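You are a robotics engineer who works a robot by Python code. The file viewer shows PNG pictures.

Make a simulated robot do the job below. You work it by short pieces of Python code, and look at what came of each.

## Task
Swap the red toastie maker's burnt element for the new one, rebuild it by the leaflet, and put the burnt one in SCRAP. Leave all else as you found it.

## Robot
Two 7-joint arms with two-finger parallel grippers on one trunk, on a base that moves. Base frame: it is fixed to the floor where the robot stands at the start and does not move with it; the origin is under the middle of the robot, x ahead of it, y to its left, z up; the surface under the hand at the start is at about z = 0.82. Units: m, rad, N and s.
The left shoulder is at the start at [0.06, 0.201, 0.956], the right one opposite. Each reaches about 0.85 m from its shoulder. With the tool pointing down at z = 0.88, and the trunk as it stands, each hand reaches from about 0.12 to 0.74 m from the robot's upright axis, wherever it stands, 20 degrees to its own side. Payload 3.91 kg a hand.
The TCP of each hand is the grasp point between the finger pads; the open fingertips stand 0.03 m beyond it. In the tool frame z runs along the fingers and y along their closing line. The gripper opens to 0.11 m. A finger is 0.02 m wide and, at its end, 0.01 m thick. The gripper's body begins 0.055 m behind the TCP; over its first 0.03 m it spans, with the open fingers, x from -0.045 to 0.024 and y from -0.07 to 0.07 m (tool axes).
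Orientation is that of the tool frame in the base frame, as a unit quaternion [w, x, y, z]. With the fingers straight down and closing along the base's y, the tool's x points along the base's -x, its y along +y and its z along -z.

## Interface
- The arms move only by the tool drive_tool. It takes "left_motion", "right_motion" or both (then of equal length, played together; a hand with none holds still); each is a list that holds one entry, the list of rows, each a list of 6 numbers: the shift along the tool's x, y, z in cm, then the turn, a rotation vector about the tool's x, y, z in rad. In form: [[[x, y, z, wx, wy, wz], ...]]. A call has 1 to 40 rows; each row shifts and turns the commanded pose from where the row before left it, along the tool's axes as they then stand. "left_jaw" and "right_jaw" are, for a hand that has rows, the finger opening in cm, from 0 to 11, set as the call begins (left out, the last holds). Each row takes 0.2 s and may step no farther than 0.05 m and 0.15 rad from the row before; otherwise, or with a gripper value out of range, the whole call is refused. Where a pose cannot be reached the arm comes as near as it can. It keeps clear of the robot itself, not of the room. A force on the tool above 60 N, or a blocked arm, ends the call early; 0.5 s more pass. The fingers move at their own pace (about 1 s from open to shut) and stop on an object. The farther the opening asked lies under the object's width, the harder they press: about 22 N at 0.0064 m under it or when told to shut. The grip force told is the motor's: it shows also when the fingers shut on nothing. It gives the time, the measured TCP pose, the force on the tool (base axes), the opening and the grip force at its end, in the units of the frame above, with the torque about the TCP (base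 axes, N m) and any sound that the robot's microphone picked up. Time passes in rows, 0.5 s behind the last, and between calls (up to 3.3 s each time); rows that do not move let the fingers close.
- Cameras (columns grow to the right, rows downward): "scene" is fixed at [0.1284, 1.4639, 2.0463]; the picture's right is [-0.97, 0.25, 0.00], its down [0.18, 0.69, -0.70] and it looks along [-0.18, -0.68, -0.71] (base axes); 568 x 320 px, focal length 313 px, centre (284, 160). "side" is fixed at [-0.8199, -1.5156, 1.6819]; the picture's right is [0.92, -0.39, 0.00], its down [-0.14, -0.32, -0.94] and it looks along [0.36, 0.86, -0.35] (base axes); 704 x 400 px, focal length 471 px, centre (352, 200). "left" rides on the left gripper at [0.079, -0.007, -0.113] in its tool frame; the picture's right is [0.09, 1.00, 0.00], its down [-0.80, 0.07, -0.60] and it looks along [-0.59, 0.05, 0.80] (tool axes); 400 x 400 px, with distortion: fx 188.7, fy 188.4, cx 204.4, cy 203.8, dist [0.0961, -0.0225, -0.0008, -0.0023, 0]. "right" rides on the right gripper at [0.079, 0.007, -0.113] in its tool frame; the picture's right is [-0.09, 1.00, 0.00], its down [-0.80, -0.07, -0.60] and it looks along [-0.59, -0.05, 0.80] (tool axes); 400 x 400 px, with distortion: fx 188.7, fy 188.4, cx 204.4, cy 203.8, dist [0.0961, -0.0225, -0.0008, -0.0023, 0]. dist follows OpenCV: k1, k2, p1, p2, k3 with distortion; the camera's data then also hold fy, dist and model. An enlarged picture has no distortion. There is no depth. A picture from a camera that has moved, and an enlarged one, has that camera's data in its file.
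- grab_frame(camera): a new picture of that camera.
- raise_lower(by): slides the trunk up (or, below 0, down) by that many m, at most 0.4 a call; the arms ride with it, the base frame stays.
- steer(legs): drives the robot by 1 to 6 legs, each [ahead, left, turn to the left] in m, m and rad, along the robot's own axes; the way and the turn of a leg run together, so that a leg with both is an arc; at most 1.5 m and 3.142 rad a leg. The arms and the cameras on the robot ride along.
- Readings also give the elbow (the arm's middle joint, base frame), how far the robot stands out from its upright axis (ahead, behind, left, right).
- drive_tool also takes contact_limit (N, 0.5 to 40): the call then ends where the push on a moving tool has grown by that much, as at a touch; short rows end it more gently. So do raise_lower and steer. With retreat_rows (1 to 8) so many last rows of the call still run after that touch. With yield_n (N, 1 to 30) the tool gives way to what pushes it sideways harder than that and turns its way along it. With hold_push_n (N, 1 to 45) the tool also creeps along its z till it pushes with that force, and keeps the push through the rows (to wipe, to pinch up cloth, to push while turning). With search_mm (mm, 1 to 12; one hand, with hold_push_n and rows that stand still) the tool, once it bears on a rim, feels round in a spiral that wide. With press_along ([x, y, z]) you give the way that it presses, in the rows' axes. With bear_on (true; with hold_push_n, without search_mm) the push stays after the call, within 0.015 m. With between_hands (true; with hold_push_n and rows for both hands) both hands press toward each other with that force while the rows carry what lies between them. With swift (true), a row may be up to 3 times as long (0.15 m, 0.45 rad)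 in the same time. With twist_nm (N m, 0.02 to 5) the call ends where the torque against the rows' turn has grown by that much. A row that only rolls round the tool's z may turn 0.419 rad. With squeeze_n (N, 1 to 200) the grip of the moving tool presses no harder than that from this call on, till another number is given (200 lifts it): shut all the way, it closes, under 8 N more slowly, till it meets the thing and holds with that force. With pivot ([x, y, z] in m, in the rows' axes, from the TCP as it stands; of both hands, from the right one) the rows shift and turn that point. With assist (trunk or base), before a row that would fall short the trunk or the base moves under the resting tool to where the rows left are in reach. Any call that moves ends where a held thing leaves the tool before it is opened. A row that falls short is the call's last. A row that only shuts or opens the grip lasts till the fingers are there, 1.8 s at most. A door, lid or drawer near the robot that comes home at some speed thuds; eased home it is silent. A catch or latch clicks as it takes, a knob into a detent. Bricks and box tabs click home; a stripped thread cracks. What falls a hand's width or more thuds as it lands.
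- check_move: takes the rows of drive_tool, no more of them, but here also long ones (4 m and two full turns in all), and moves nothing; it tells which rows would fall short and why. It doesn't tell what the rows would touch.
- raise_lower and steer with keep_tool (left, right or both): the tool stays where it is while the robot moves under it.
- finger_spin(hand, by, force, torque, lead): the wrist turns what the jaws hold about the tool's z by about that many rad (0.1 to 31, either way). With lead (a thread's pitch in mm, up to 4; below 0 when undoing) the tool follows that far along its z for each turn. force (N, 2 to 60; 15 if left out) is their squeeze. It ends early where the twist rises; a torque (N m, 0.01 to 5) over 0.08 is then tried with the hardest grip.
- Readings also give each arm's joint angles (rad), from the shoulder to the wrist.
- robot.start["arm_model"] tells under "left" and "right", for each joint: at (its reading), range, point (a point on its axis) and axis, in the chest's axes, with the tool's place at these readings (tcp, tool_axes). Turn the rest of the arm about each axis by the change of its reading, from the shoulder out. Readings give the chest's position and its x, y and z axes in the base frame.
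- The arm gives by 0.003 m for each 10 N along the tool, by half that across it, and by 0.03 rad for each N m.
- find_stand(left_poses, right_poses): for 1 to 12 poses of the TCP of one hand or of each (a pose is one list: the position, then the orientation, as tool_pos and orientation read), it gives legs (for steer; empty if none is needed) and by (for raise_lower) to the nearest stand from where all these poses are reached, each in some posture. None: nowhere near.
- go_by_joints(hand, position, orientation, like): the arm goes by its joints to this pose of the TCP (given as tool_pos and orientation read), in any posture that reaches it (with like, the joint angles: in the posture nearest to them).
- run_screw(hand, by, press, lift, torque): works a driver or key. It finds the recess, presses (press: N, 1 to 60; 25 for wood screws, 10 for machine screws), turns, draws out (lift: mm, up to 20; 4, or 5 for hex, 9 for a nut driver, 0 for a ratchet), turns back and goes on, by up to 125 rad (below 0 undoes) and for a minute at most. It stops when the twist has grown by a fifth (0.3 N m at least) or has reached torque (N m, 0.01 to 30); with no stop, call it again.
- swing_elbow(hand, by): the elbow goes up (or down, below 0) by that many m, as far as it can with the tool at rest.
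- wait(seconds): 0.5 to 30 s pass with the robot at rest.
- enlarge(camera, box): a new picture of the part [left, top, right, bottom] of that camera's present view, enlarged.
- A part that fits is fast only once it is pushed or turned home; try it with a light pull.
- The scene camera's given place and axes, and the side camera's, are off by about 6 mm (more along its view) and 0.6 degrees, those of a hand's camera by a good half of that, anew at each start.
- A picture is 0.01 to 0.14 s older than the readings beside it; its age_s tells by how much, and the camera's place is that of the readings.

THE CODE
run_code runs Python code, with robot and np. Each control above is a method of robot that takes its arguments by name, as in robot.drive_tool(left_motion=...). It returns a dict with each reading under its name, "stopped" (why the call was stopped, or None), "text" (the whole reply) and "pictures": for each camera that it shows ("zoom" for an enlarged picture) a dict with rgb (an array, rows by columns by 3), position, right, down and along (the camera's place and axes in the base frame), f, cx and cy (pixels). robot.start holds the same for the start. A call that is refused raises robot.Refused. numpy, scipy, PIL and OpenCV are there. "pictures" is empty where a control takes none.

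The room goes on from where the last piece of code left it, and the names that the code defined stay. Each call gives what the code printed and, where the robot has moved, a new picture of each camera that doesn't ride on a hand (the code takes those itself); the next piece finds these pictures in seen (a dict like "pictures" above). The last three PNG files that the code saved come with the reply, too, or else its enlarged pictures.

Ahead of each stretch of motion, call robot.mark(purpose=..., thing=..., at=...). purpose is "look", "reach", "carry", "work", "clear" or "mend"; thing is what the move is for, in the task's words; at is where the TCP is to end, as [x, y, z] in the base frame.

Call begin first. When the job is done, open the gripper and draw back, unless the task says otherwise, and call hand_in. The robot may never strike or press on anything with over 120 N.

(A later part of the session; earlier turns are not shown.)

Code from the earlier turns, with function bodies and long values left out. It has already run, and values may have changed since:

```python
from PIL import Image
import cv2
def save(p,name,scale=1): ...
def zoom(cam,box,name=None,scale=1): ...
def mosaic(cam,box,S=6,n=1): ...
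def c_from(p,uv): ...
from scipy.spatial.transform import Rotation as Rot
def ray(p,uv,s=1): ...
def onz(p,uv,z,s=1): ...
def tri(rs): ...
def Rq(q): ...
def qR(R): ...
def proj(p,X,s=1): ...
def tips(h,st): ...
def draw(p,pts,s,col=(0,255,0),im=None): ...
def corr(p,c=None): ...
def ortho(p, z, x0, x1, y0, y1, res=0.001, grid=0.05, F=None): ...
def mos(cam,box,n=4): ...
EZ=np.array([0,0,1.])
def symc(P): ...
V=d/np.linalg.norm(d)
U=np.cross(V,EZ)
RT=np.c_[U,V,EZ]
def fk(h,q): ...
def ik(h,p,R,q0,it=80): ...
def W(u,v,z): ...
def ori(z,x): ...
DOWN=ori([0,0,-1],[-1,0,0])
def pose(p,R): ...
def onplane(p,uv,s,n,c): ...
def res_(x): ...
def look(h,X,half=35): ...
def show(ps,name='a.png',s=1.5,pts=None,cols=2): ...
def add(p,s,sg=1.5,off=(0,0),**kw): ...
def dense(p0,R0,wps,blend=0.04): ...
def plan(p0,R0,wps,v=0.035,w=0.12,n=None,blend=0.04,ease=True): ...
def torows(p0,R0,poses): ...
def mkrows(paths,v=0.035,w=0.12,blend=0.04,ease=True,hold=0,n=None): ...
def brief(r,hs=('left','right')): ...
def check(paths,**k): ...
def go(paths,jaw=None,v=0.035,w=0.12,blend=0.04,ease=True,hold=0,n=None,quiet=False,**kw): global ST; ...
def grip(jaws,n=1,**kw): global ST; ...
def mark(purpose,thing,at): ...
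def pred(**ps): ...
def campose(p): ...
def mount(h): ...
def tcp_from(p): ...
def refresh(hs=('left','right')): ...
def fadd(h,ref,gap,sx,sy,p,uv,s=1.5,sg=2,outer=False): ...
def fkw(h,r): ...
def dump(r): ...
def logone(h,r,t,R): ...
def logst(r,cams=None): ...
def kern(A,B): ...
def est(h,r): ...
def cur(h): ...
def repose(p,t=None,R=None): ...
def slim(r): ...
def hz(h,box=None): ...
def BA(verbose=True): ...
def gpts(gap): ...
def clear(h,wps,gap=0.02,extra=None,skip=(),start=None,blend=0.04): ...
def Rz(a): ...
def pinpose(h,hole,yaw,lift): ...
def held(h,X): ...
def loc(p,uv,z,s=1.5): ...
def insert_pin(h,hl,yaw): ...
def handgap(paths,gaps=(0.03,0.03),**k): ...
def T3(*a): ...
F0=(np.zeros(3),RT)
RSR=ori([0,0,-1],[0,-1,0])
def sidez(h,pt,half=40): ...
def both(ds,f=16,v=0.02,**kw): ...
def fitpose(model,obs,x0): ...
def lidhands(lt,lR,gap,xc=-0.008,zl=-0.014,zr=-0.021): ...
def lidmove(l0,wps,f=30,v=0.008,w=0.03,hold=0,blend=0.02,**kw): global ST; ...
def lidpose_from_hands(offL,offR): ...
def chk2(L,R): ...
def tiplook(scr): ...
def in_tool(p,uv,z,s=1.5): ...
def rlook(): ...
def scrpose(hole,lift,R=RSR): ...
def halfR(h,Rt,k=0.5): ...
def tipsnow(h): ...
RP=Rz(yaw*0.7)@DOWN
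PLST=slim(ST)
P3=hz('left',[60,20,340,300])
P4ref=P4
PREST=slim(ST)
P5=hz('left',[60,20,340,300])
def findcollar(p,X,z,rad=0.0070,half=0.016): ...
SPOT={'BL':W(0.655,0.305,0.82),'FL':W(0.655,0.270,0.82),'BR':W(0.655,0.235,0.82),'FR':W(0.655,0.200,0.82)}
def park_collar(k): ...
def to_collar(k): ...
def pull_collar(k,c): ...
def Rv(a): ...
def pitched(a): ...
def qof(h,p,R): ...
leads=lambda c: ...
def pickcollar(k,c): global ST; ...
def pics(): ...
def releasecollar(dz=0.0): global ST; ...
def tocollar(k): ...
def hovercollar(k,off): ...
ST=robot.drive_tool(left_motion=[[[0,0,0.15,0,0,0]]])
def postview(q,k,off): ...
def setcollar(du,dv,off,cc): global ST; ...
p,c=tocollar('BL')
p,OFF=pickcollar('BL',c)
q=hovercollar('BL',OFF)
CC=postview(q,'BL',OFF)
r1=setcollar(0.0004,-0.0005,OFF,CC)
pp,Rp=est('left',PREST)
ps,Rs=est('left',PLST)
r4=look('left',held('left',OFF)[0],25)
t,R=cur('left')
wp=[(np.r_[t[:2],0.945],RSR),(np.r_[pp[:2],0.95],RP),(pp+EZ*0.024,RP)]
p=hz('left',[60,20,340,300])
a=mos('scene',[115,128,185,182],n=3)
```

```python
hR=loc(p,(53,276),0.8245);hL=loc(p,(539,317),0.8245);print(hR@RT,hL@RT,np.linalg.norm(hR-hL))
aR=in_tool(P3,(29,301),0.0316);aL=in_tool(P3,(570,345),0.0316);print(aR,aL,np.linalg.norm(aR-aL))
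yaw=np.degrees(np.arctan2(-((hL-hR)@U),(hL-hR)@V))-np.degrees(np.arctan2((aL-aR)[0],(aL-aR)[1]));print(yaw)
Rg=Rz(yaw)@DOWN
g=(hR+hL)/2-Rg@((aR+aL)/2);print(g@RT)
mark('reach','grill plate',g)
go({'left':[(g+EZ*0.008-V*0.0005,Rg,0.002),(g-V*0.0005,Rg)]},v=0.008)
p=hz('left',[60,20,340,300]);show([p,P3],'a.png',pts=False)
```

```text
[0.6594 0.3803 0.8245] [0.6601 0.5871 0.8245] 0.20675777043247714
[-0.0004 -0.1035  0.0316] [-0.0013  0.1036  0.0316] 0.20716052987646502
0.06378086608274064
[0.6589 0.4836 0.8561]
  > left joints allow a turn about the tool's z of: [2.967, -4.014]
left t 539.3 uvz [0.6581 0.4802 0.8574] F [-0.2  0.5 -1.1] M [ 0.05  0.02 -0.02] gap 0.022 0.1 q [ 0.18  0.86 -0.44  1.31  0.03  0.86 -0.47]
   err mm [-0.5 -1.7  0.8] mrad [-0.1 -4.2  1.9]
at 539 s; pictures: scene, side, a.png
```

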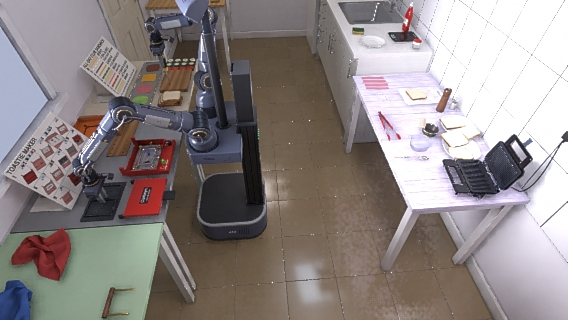

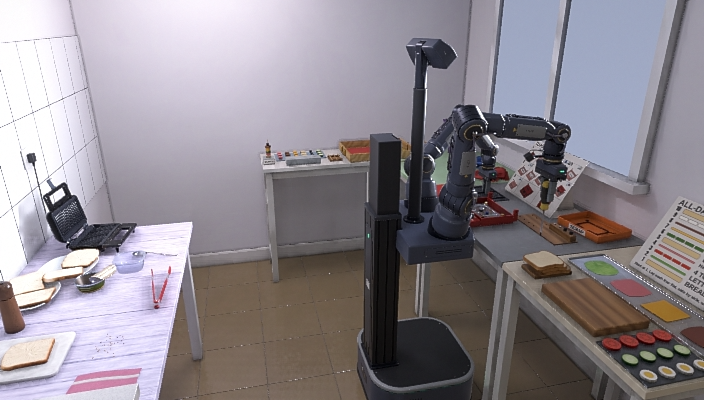

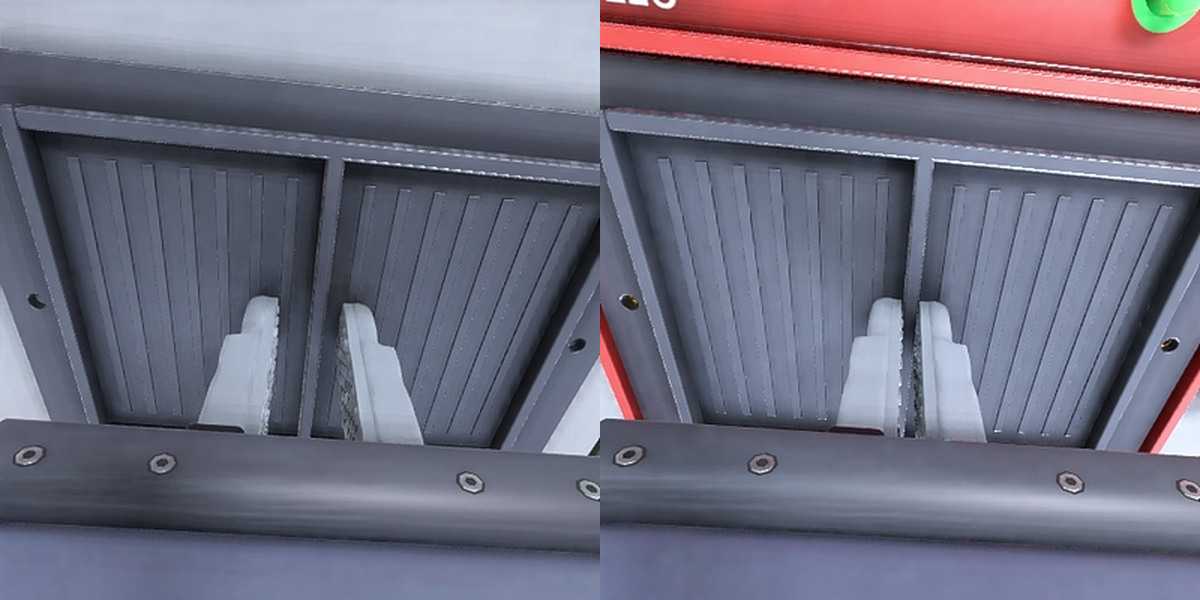

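```python
t,R=cur('left')
go({'left':[(t+V*0.0022-EZ*0.0005,None)]},jaw=0.0,n=1,hold=4,ease=False)
p=hz('left',[60,20,340,300])
mark('carry','grill plate',ps)
t,R=cur('left')
go({'left':[(t+EZ*0.03,Rg)]},v=0.012)
q=hz('left',[60,20,340,300]);show([p,q],'a.png',pts=False)
```

```text
> left_mean force: [-0.13, 0.78, 0.22]
  > right_mean force: [-0.21, -0.03, -1.17]
  > left joints allow a turn about the tool's z of: [2.967, -4.014]
left t 540.4 uvz [0.6584 0.4826 0.8569] F [-1.1  2.1  0.7] M [ 0.02 -0.01 -0.07] gap 0.0049 22.3 q [ 0.19  0.86 -0.44  1.3   0.03  0.86 -0.47]
   err mm [ 0.2 -0.2  0.2] mrad 
  > left joints allow a turn about the tool's z of: [2.967, -4.014]
left t 541.9 uvz [0.6603 0.4826 0.8874] F [-0.1 -0.2 -5.2] M [-0.03 -0.01  0.  ] gap 0.0049 21.7 q [ 0.15  0.82 -0.48  1.29  0.04  0.93 -0.48]
   err mm [2.3 0.1 0.7] mrad [-1.9  0.6  0. ]
at 542 s; pictures: scene, side, a.png
```

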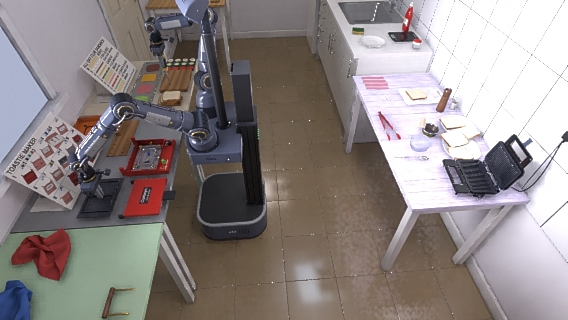

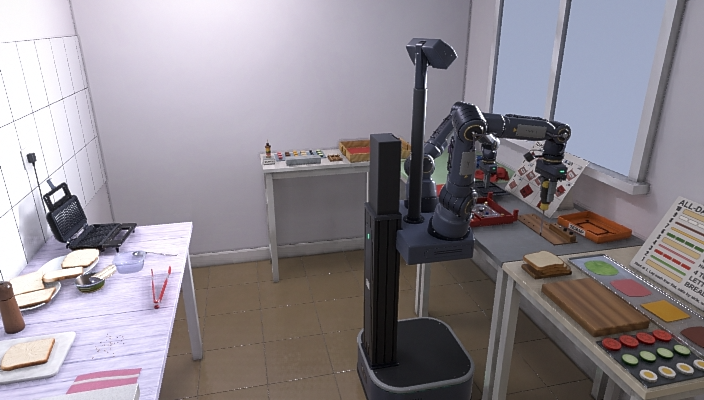

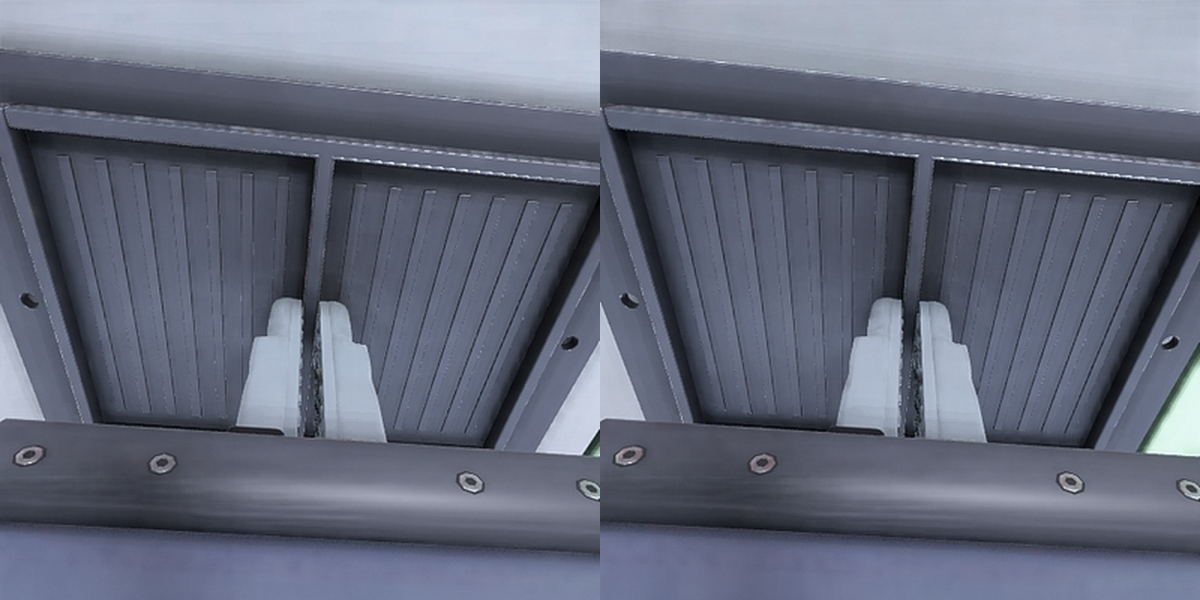

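```python
t,R=cur('left')
go({'left':[(np.r_[t[:2],0.955],RP),(np.r_[ps[:2],0.955],RP),(ps+EZ*0.018,RP)]},v=0.022,hold=2)
PH=hz('left',[60,20,340,300]);PHf=hz('left')
show([PH,P3,P4ref],'a.png',pts=False)
show([PHf],'b.png',s=2.5,pts=False)
a=mos('scene',[115,128,185,182],n=3);show([a],'c.png',s=1.6,pts=False)
```

```text
> left_mean force: [-0.17, -0.1, -4.53]
  > right_mean force: [0.12, -0.06, -1.03]
  > left joints allow a turn about the tool's z of: [4.014, -3.84]
left t 546.8 uvz [0.5069 0.2136 0.9087] F [-0.6 -0.5 -5.5] M [ 0.   -0.01 -0.02] gap 0.0049 21.9 q [-0.6   0.58 -0.53  2.12 -0.12  0.56  0.24]
   err mm [-1.4 -1.   1. ] mrad [-0.2 -1.8 -1.9]
at 547 s; pictures: scene, side, a.png, b.png, c.png
```

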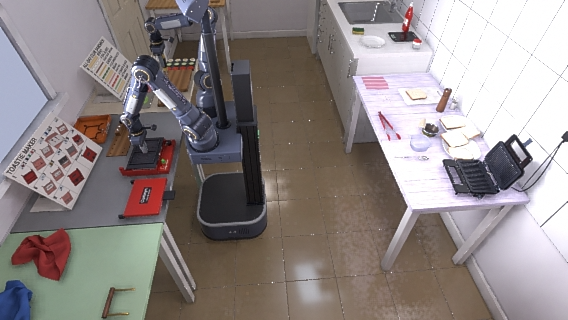

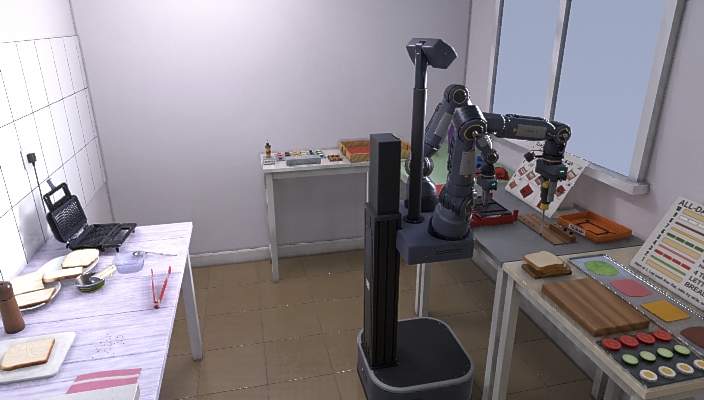

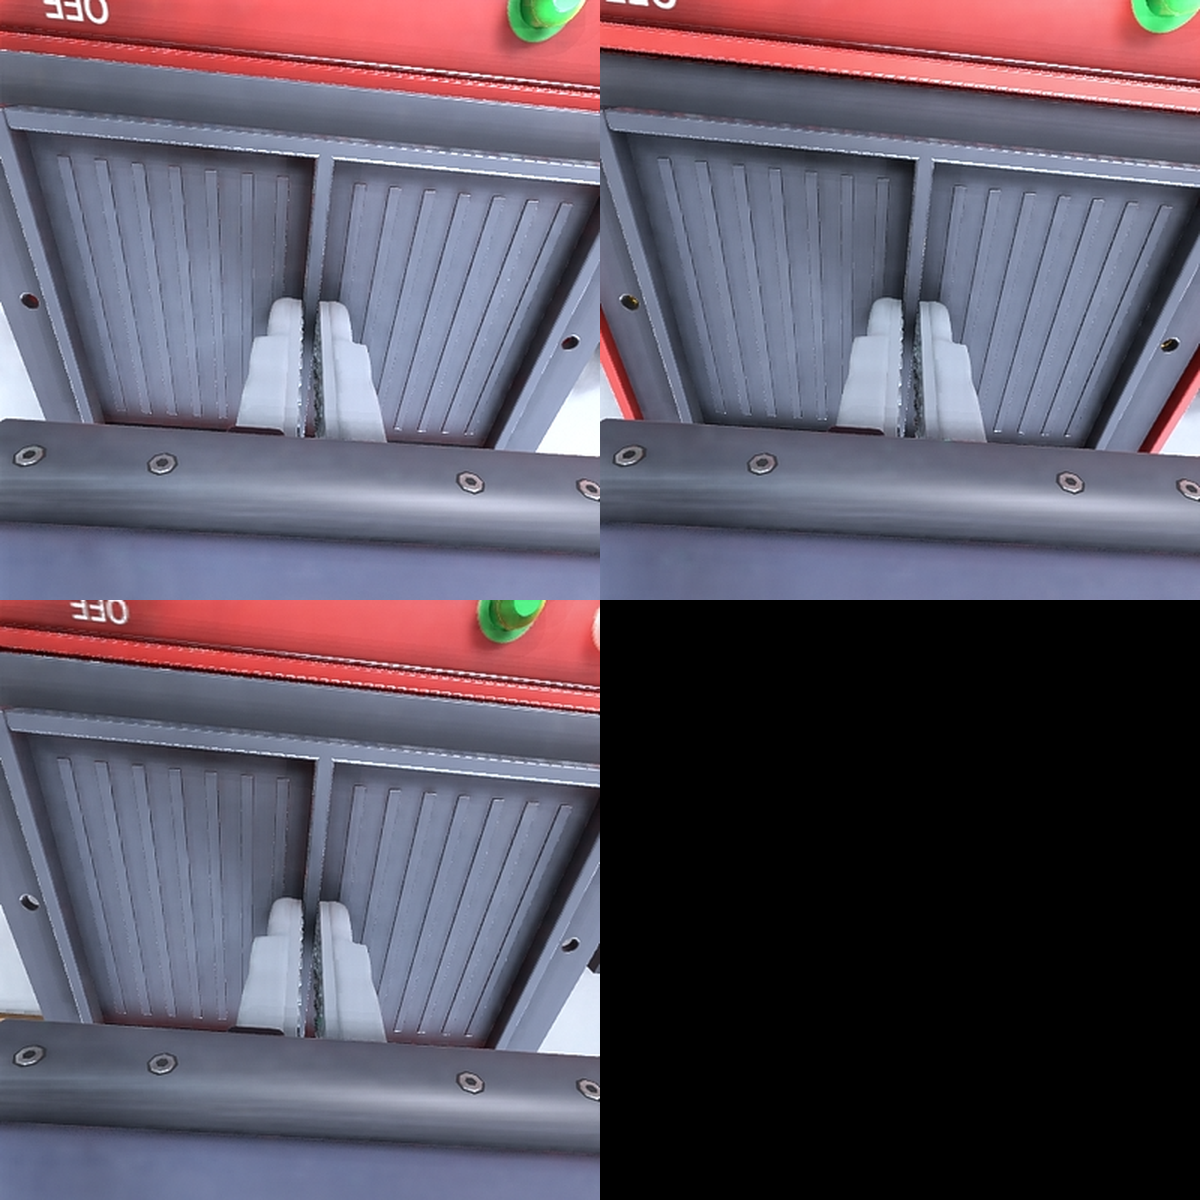

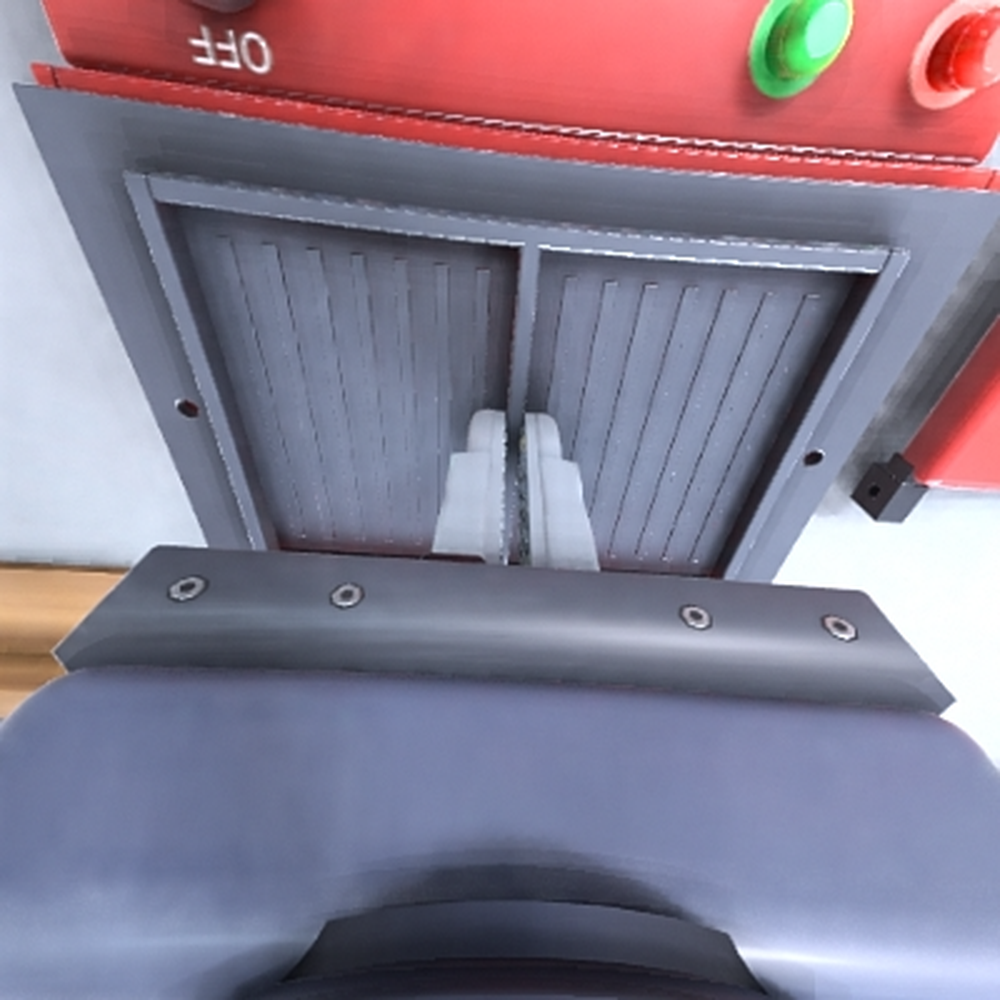

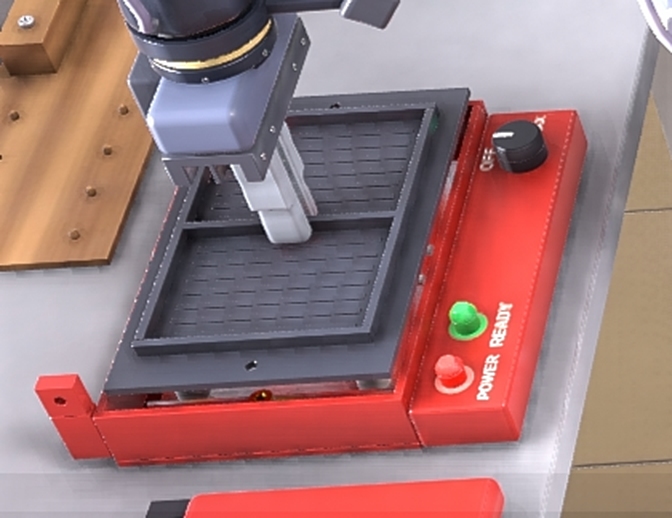

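```python
zA=hz('left',[0,10,60,70]);zB=hz('left',[350,50,400,100])
show([zA,zB],'a.png',pts=False)
t,R=cur('left');print(t@RT)
q=PH
print(in_tool(q,(29,300),0.032),in_tool(q,(570,342.5),0.032))
ims=[ortho(P3,0.865,0.40,0.45,0.10,0.33,res=0.0002,grid=0.01,F=F0),ortho(PH,0.865,0.40,0.45,0.10,0.33,res=0.0002,grid=0.01,F=F0),ortho(P3,0.850,0.385,0.435,0.10,0.33,res=0.0002,grid=0.01,F=F0),ortho(PH,0.850,0.385,0.435,0.10,0.33,res=0.0002,grid=0.01,F=F0)]
Image.fromarray(np.vstack(ims)).save('b.png')
```

```text
[0.5078 0.2134 0.9089]
[-0.0002 -0.1037  0.032 ] [-0.0006  0.1029  0.032 ]
at 547 s; pictures: a.png, b.png
```

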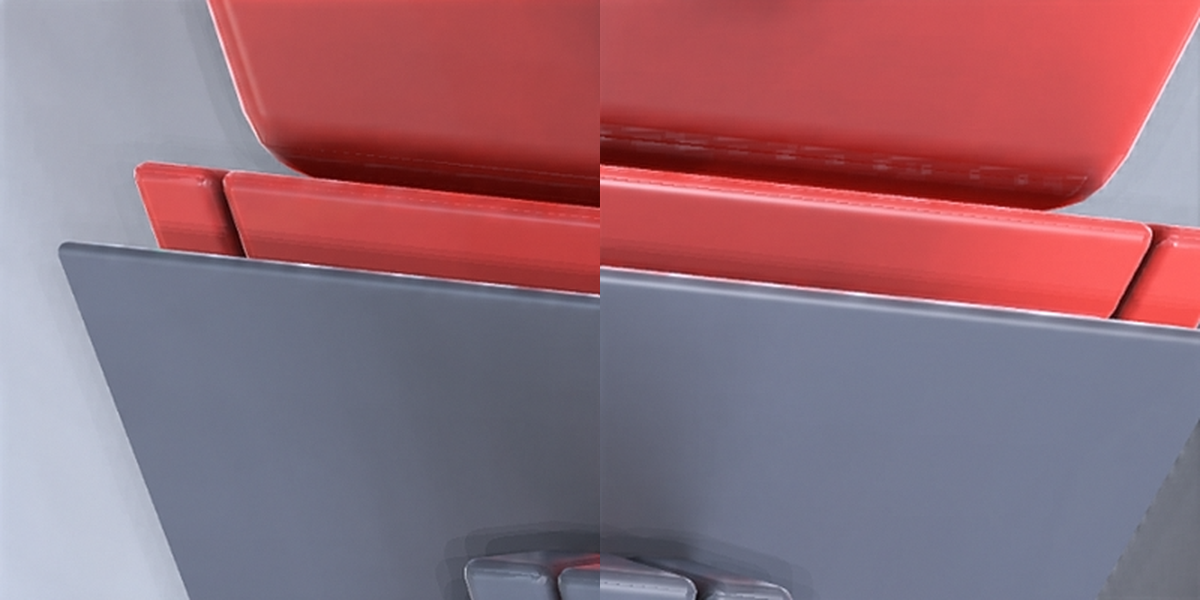

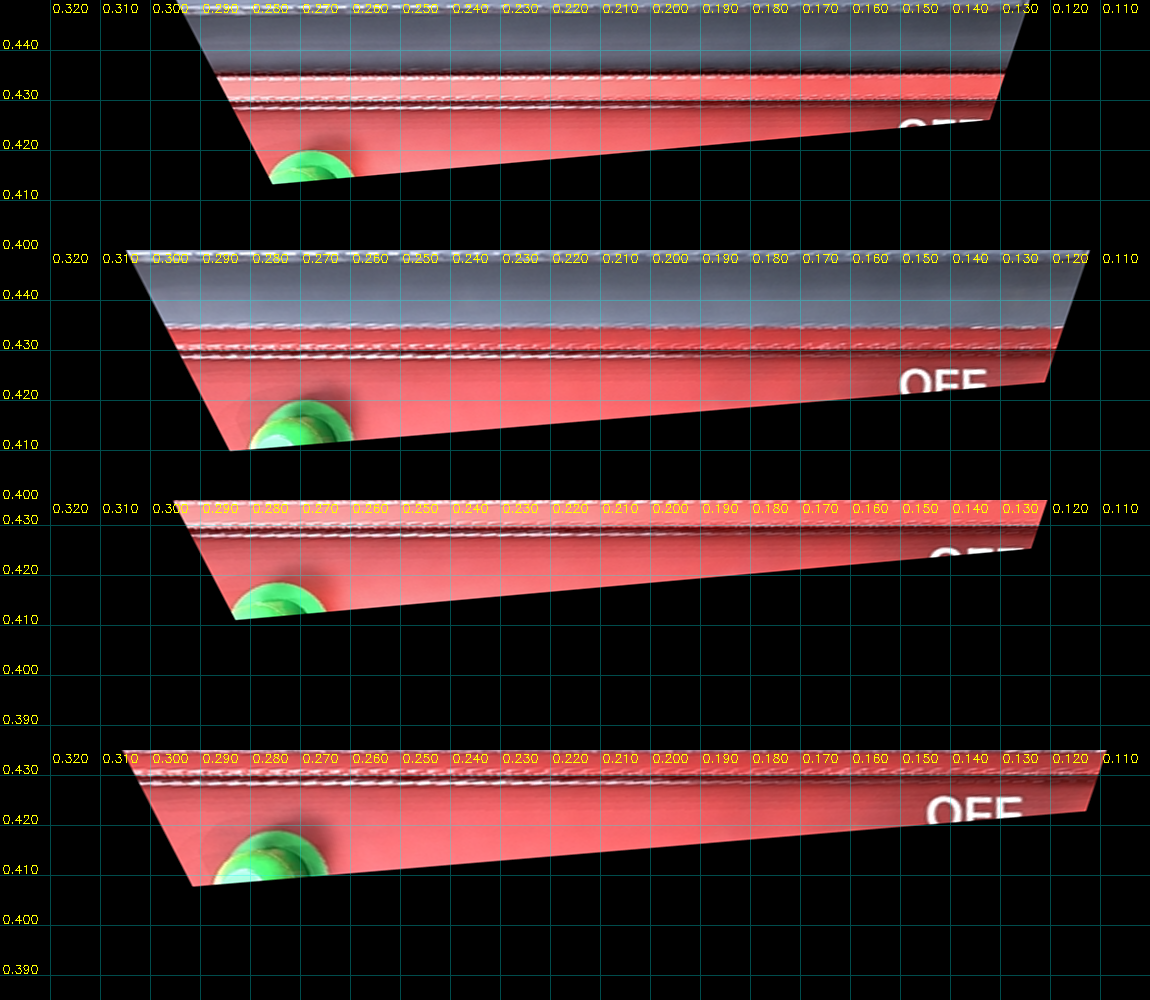

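```python
wr=loc(zA,(223,173),0.865)@RT;wl=loc(zB,(552,226),0.865)@RT
t,R=cur('left')
pc=loc(zA,(59,243),t[2]-0.032)@RT;pl_=loc(zB,(599,331),t[2]-0.032)@RT
h1_=held('left',[-0.0002,-0.1037,0.032])[0]@RT;h2_=held('left',[-0.0006,0.1029,0.032])[0]@RT
print('wall',wr,wl,(wr+wl)/2,'plate',pc,pl_,'holes',h1_,h2_,(h1_+h2_)/2)
dv=((wr+wl)/2-(h1_+h2_)/2)[1];print(dv)
```

```text
wall [0.4308 0.1012 0.865 ] [0.4304 0.3291 0.865 ] [0.4306 0.2152 0.865 ] plate [0.4346 0.0991 0.8769] [0.4345 0.325  0.8769] holes [0.5081 0.1097 0.8769] [0.5085 0.3163 0.8769] [0.5083 0.213  0.8769]
0.0022192349495407104
at 547 s; pictures: none, as the robot has not moved
```

```python
t,R=cur('left');tg=t+U*0.0013+V*0.0018
go({'left':[(tg-EZ*0.004,None,0.001),(tg-EZ*0.023,None)]},v=0.003,ease=False,contact_limit=4)
PS=hz('left',[60,20,340,300])
zA=hz('left',[0,10,60,70]);zB=hz('left',[350,50,400,100])
zC=look('left',held('left',[-0.0002,-0.1037,0.032])[0],14);zD=look('left',held('left',[-0.0006,0.1029,0.032])[0],14)
show([PS,P3],'a.png',pts=False);show([zA,zB,zC,zD],'b.png',pts=False)
```

```text
STOPPED: stopped in row 8 (left hand): the force on the tool changed by as much as was asked; the commanded pose now lies on the row's line, as far along as the tool got
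  > left joints allow a turn about the tool's z of: [4.014, -3.84]
  > stopped in row 8 (left hand): the force on the tool changed by as much as was asked; the commanded pose now lies on the row's line, as far along as the tool got
left t 549.0 uvz [0.5082 0.2148 0.8917] F [ 0.6  1.2 -4.4] M [-0.02 -0.04  0.  ] gap 0.0049 22.2 q [-0.56  0.62 -0.52  2.12 -0.11  0.51  0.23]
   err mm [-0.3 -0.7  5.5] mrad
at 549 s; pictures: scene, side, a.png, b.png
```

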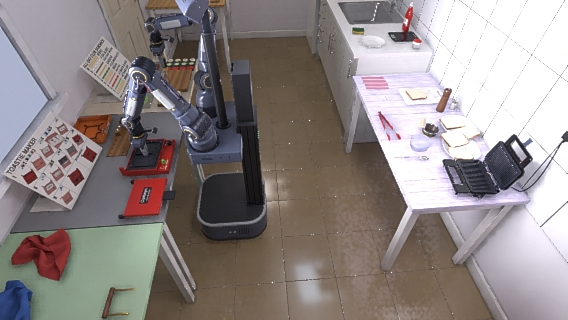

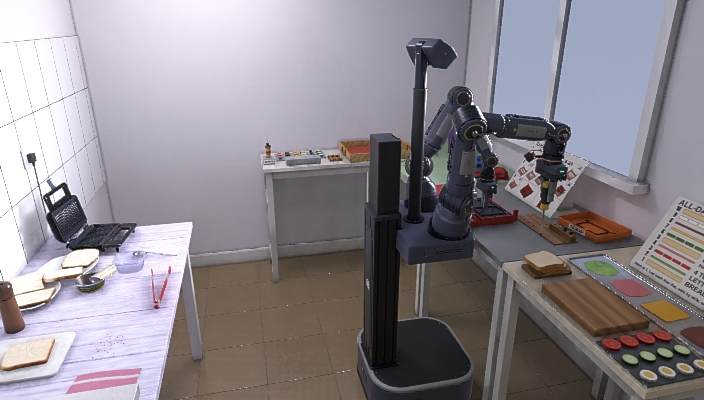

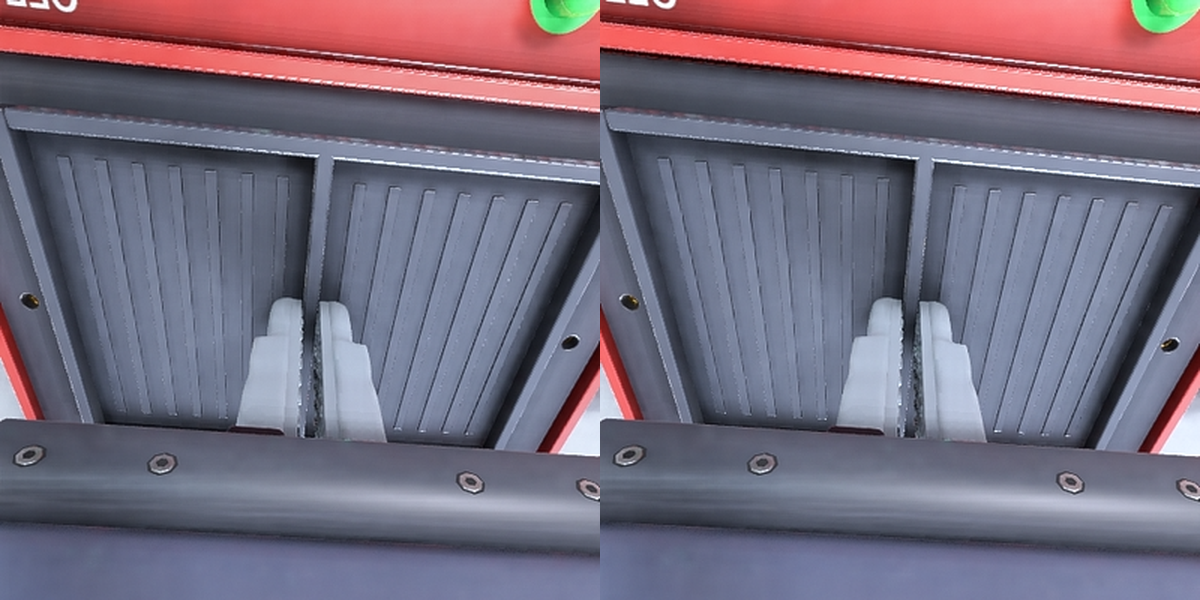

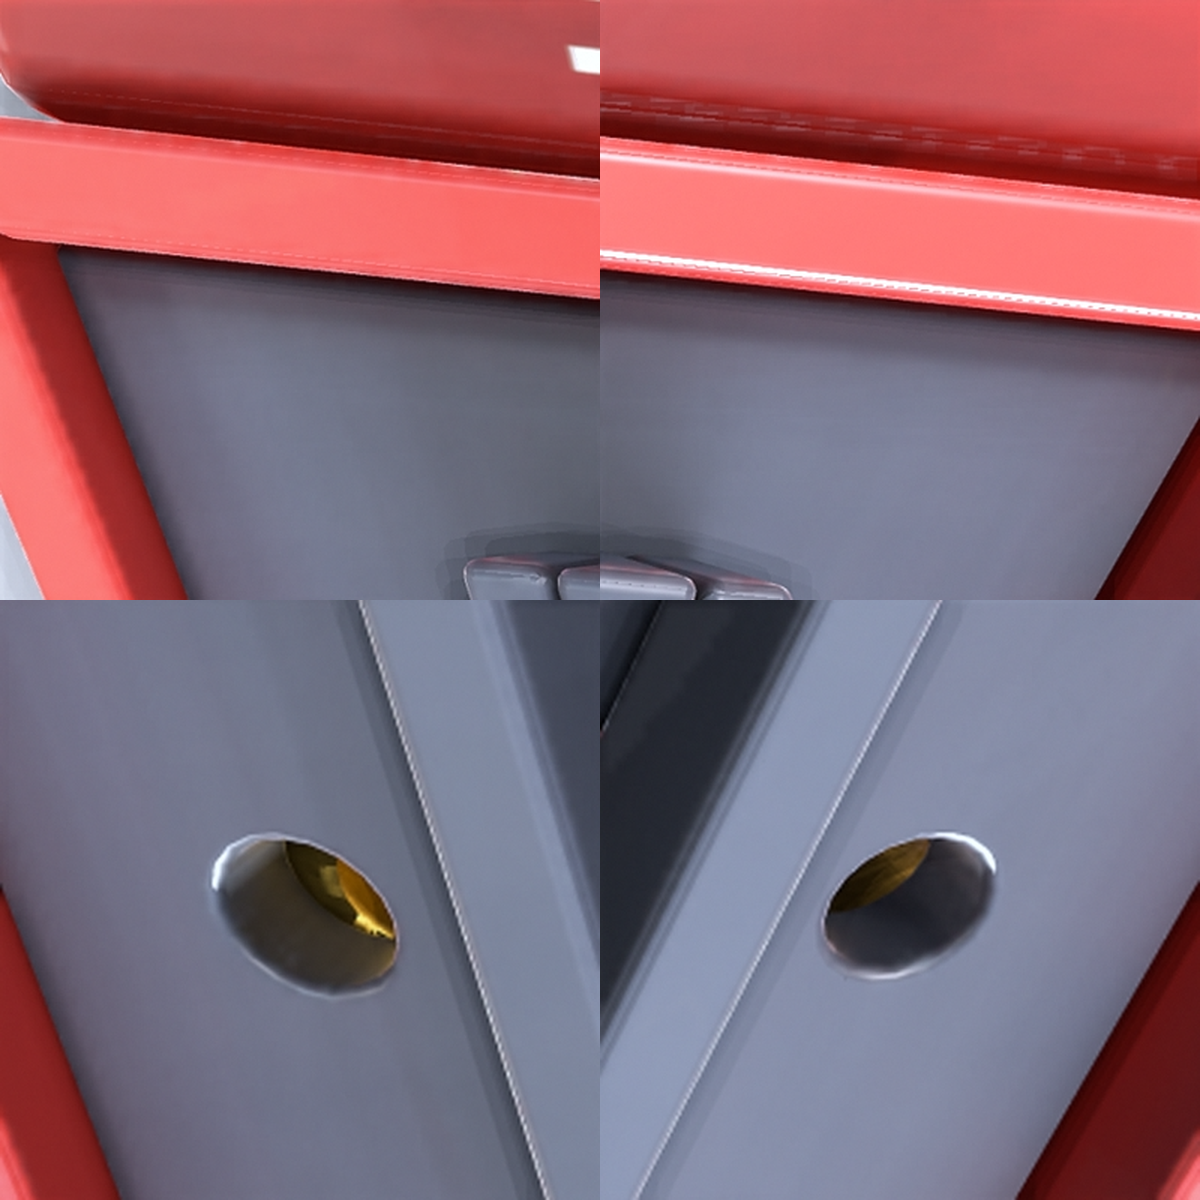

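```python
def toolortho(p,z,x0,x1,y0,y1,res=0.0001):
    t,R=est(p['cam'],p['st']);return ortho(p,z,x0,x1,y0,y1,res=res,grid=0,F=(t,R))
ims=[]
for p_,zp in((P3,0.0316),(PS,0.032)):
    row=[]
    for y in(0.1035,-0.1035):
        im=toolortho(p_,zp,-0.025,0.005,y-0.02,y+0.02);
        for k in range(0,400,50): cv2.line(im,(k,0),(k,12),(0,255,0),1)
        row.append(im[:300,:400])
    im=toolortho(p_,zp,0.06,0.09,-0.02,0.02);row.append(im[:300,:400])
    ims.append(np.hstack(row))
Image.fromarray(np.vstack(ims)).save('a.png')
full=hz('left');
zE=hz('left',[40,180,100,240]);zF=hz('left',[300,180,360,240]);show([zE,zF],'b.png',pts=False)
s1=look('scene',W(0.5095,0.319,0.858),8);s2=look('scene',W(0.51,0.113,0.858),8);show([s1,s2],'c.png',s=6,pts=False)
```

```text
at 549 s; pictures: a.png, b.png, c.png
```

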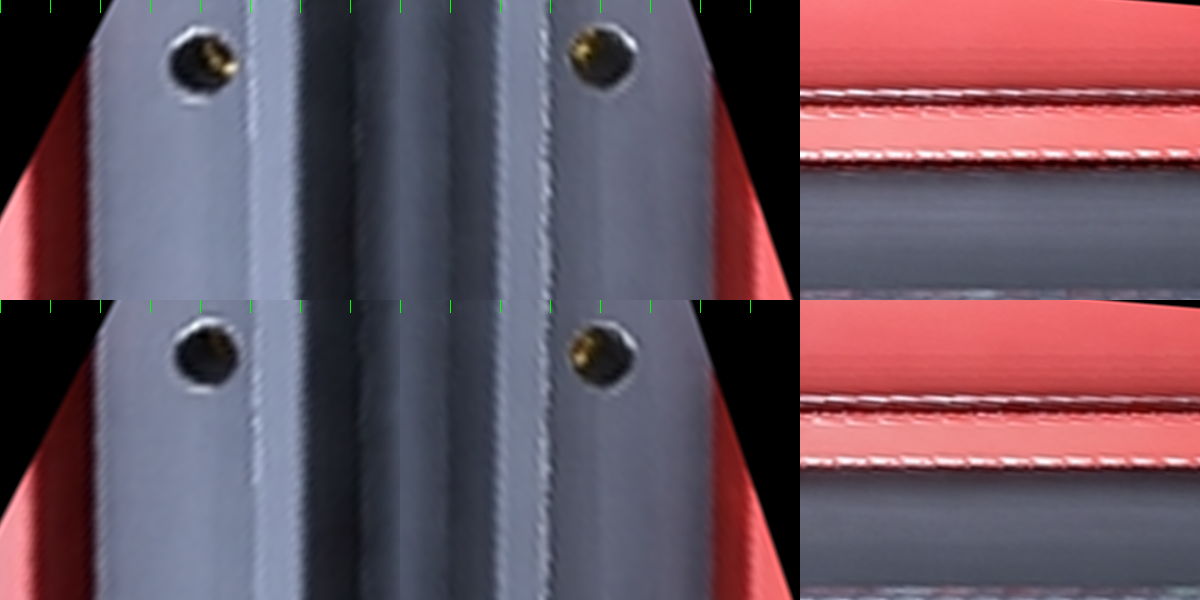

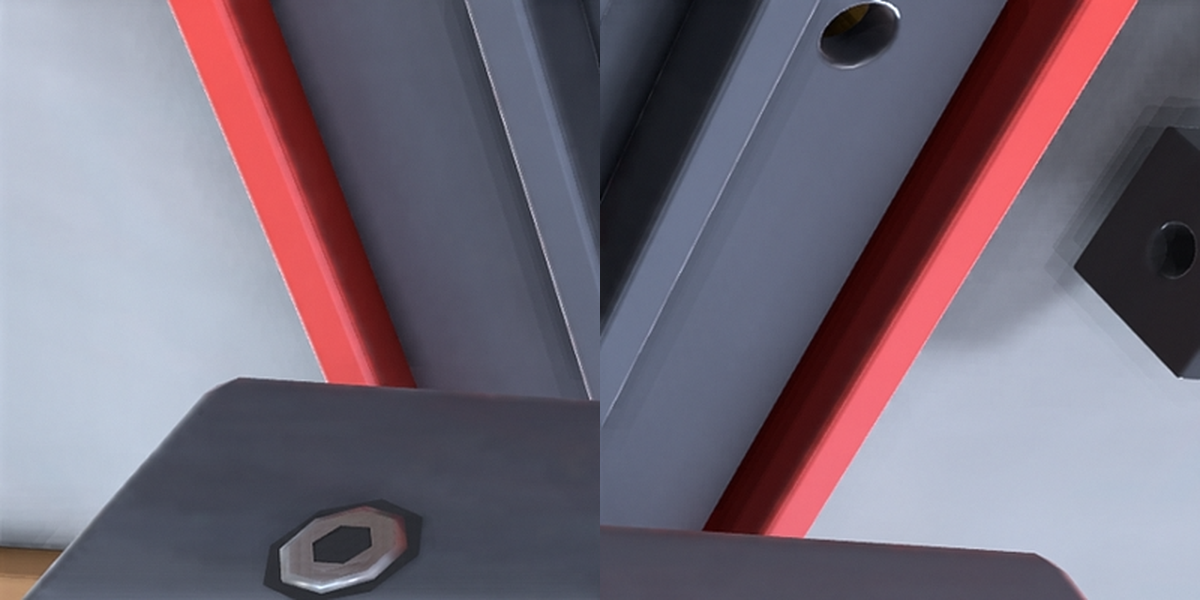

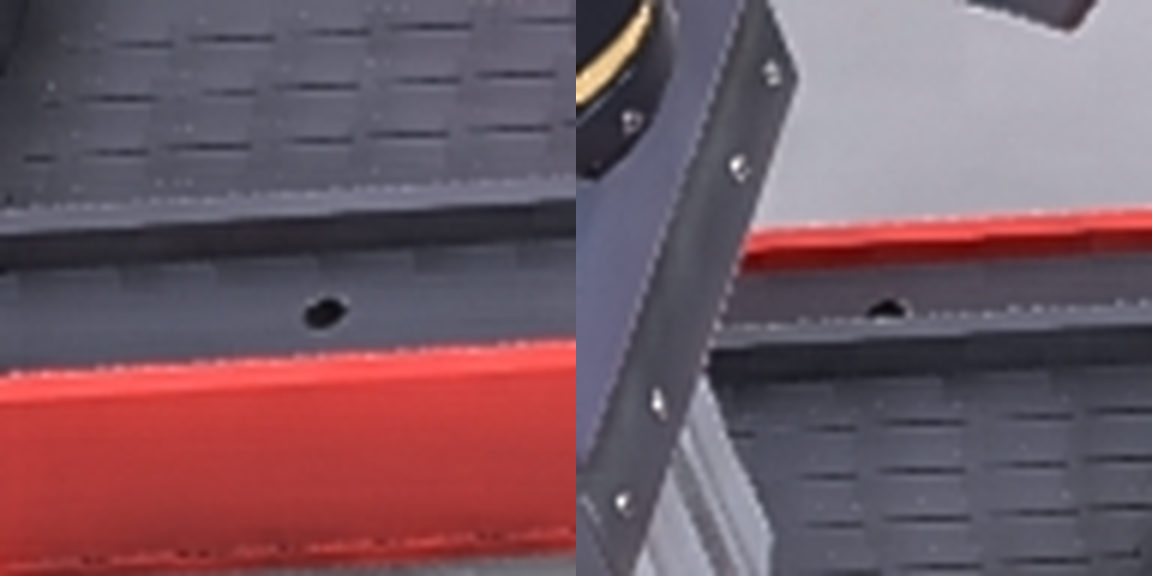

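```python
def frontgap(p_,zp):
    im=toolortho(p_,zp,0.05,0.09,-0.085,0.085,res=0.0001).astype(float)
    red=im[...,0]-im[...,2];g=im.mean(2);out=[]
    for c in (100,400,850,1300,1600):
        r=red[:,c-60:c+60].mean(1);gg=g[:,c-60:c+60].mean(1)
        i=np.where(r[100:220]>0.5*r[120:150].mean())[0].max()+100
        dg=np.gradient(gg);j=np.argmax(np.abs(dg[260:330]))+260
        out.append((i,j,j-i))
    return out,im.astype(np.uint8)
o1,i1=frontgap(P3,0.0316);o2,i2=frontgap(PS,0.032);print(o1);print(o2)
Image.fromarray(np.vstack([i1,i2])).save('a.png')
```

```text
[(np.int64(170), np.int64(303), np.int64(133)), (np.int64(165), np.int64(302), np.int64(137)), (np.int64(162), np.int64(301), np.int64(139)), (np.int64(157), np.int64(301), np.int64(144)), (np.int64(156), np.int64(301), np.int64(145))]
[(np.int64(168), np.int64(298), np.int64(130)), (np.int64(166), np.int64(299), np.int64(133)), (np.int64(165), np.int64(299), np.int64(134)), (np.int64(165), np.int64(299), np.int64(134)), (np.int64(165), np.int64(301), np.int64(136))]
at 549 s; pictures: a.png
```

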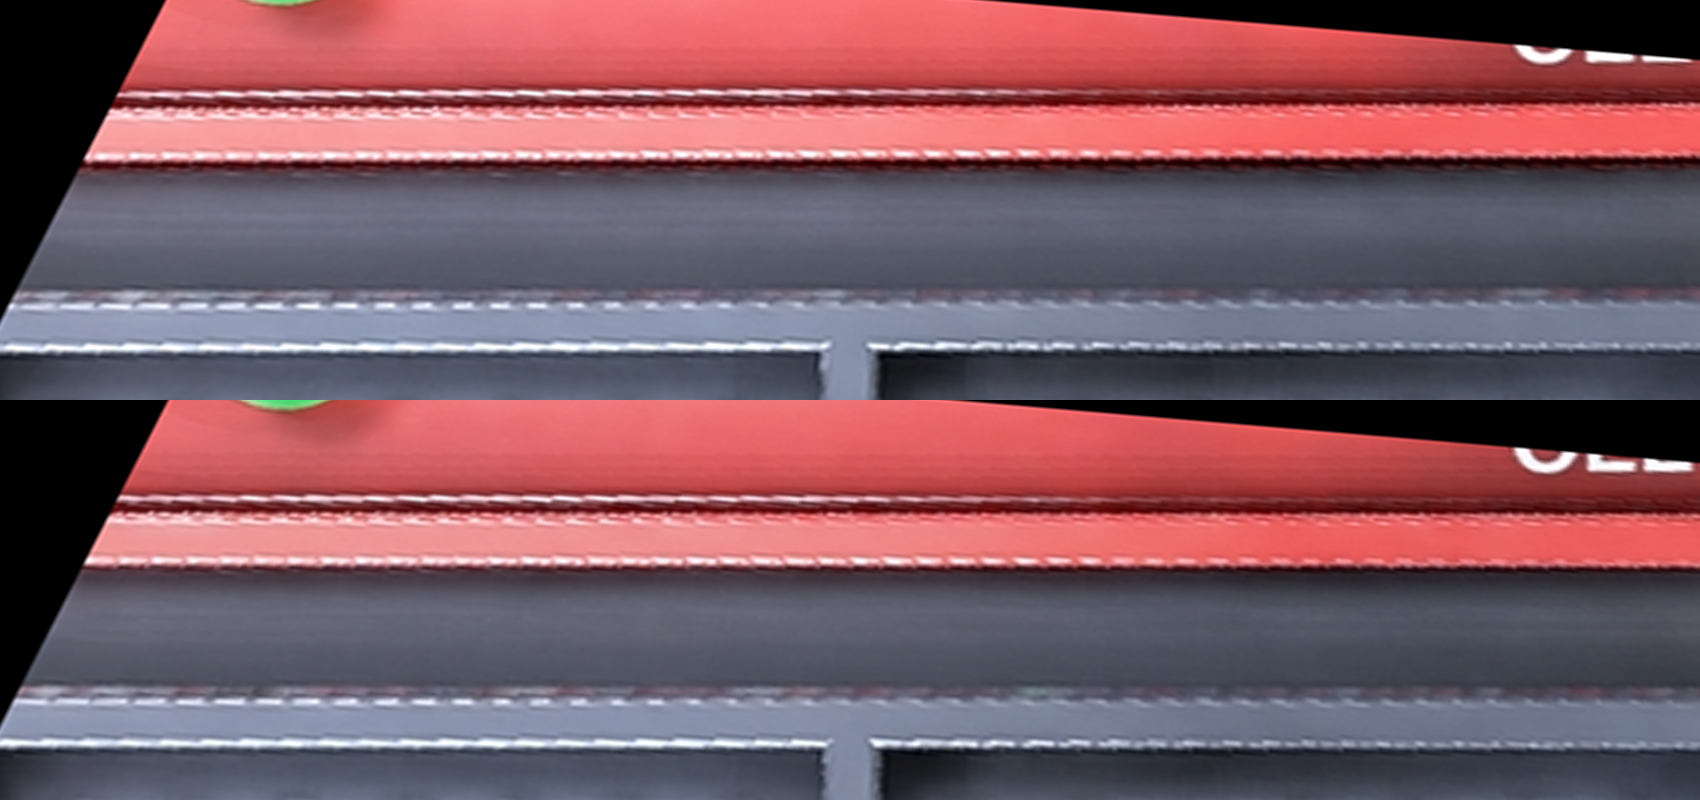

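```python
t,R=cur('left')
ST=robot.drive_tool(left_motion=[[[-0.11,0,0,0,0,0],[0,0,0.1,0,0,0],[0,0,0.1,0,0,0]]+[[0]*6]*2]);brief(ST,['left'])
PS2=hz('left',[60,20,340,300])
o2,i2=frontgap(PS2,0.032);print(o2)
Image.fromarray(np.vstack([i1,i2])).save('a.png')
zC2=look('left',held('left',[-0.0002,-0.1037,0.032])[0],14);zD2=look('left',held('left',[-0.0006,0.1029,0.032])[0],14)
show([zC,zD,zC2,zD2],'b.png',pts=False)
```

```text
> left_mean force: [0.09, 1.48, 1.6]
  > right_mean force: [0.04, -0.37, -1.09]
  > left joints allow a turn about the tool's z of: [4.014, -3.84]
left t 550.0 uvz [0.5081 0.2152 0.8917] F [-0.5  1.3  2.2] M [ 0.02 -0.02 -0.02] gap 0.0049 21.6 q [-0.56  0.62 -0.52  2.12 -0.11  0.51  0.23]
[(np.int64(168), np.int64(298), np.int64(130)), (np.int64(166), np.int64(298), np.int64(132)), (np.int64(165), np.int64(299), np.int64(134)), (np.int64(165), np.int64(299), np.int64(134)), (np.int64(165), np.int64(301), np.int64(136))]
at 550 s; pictures: scene, side, a.png, b.png
```

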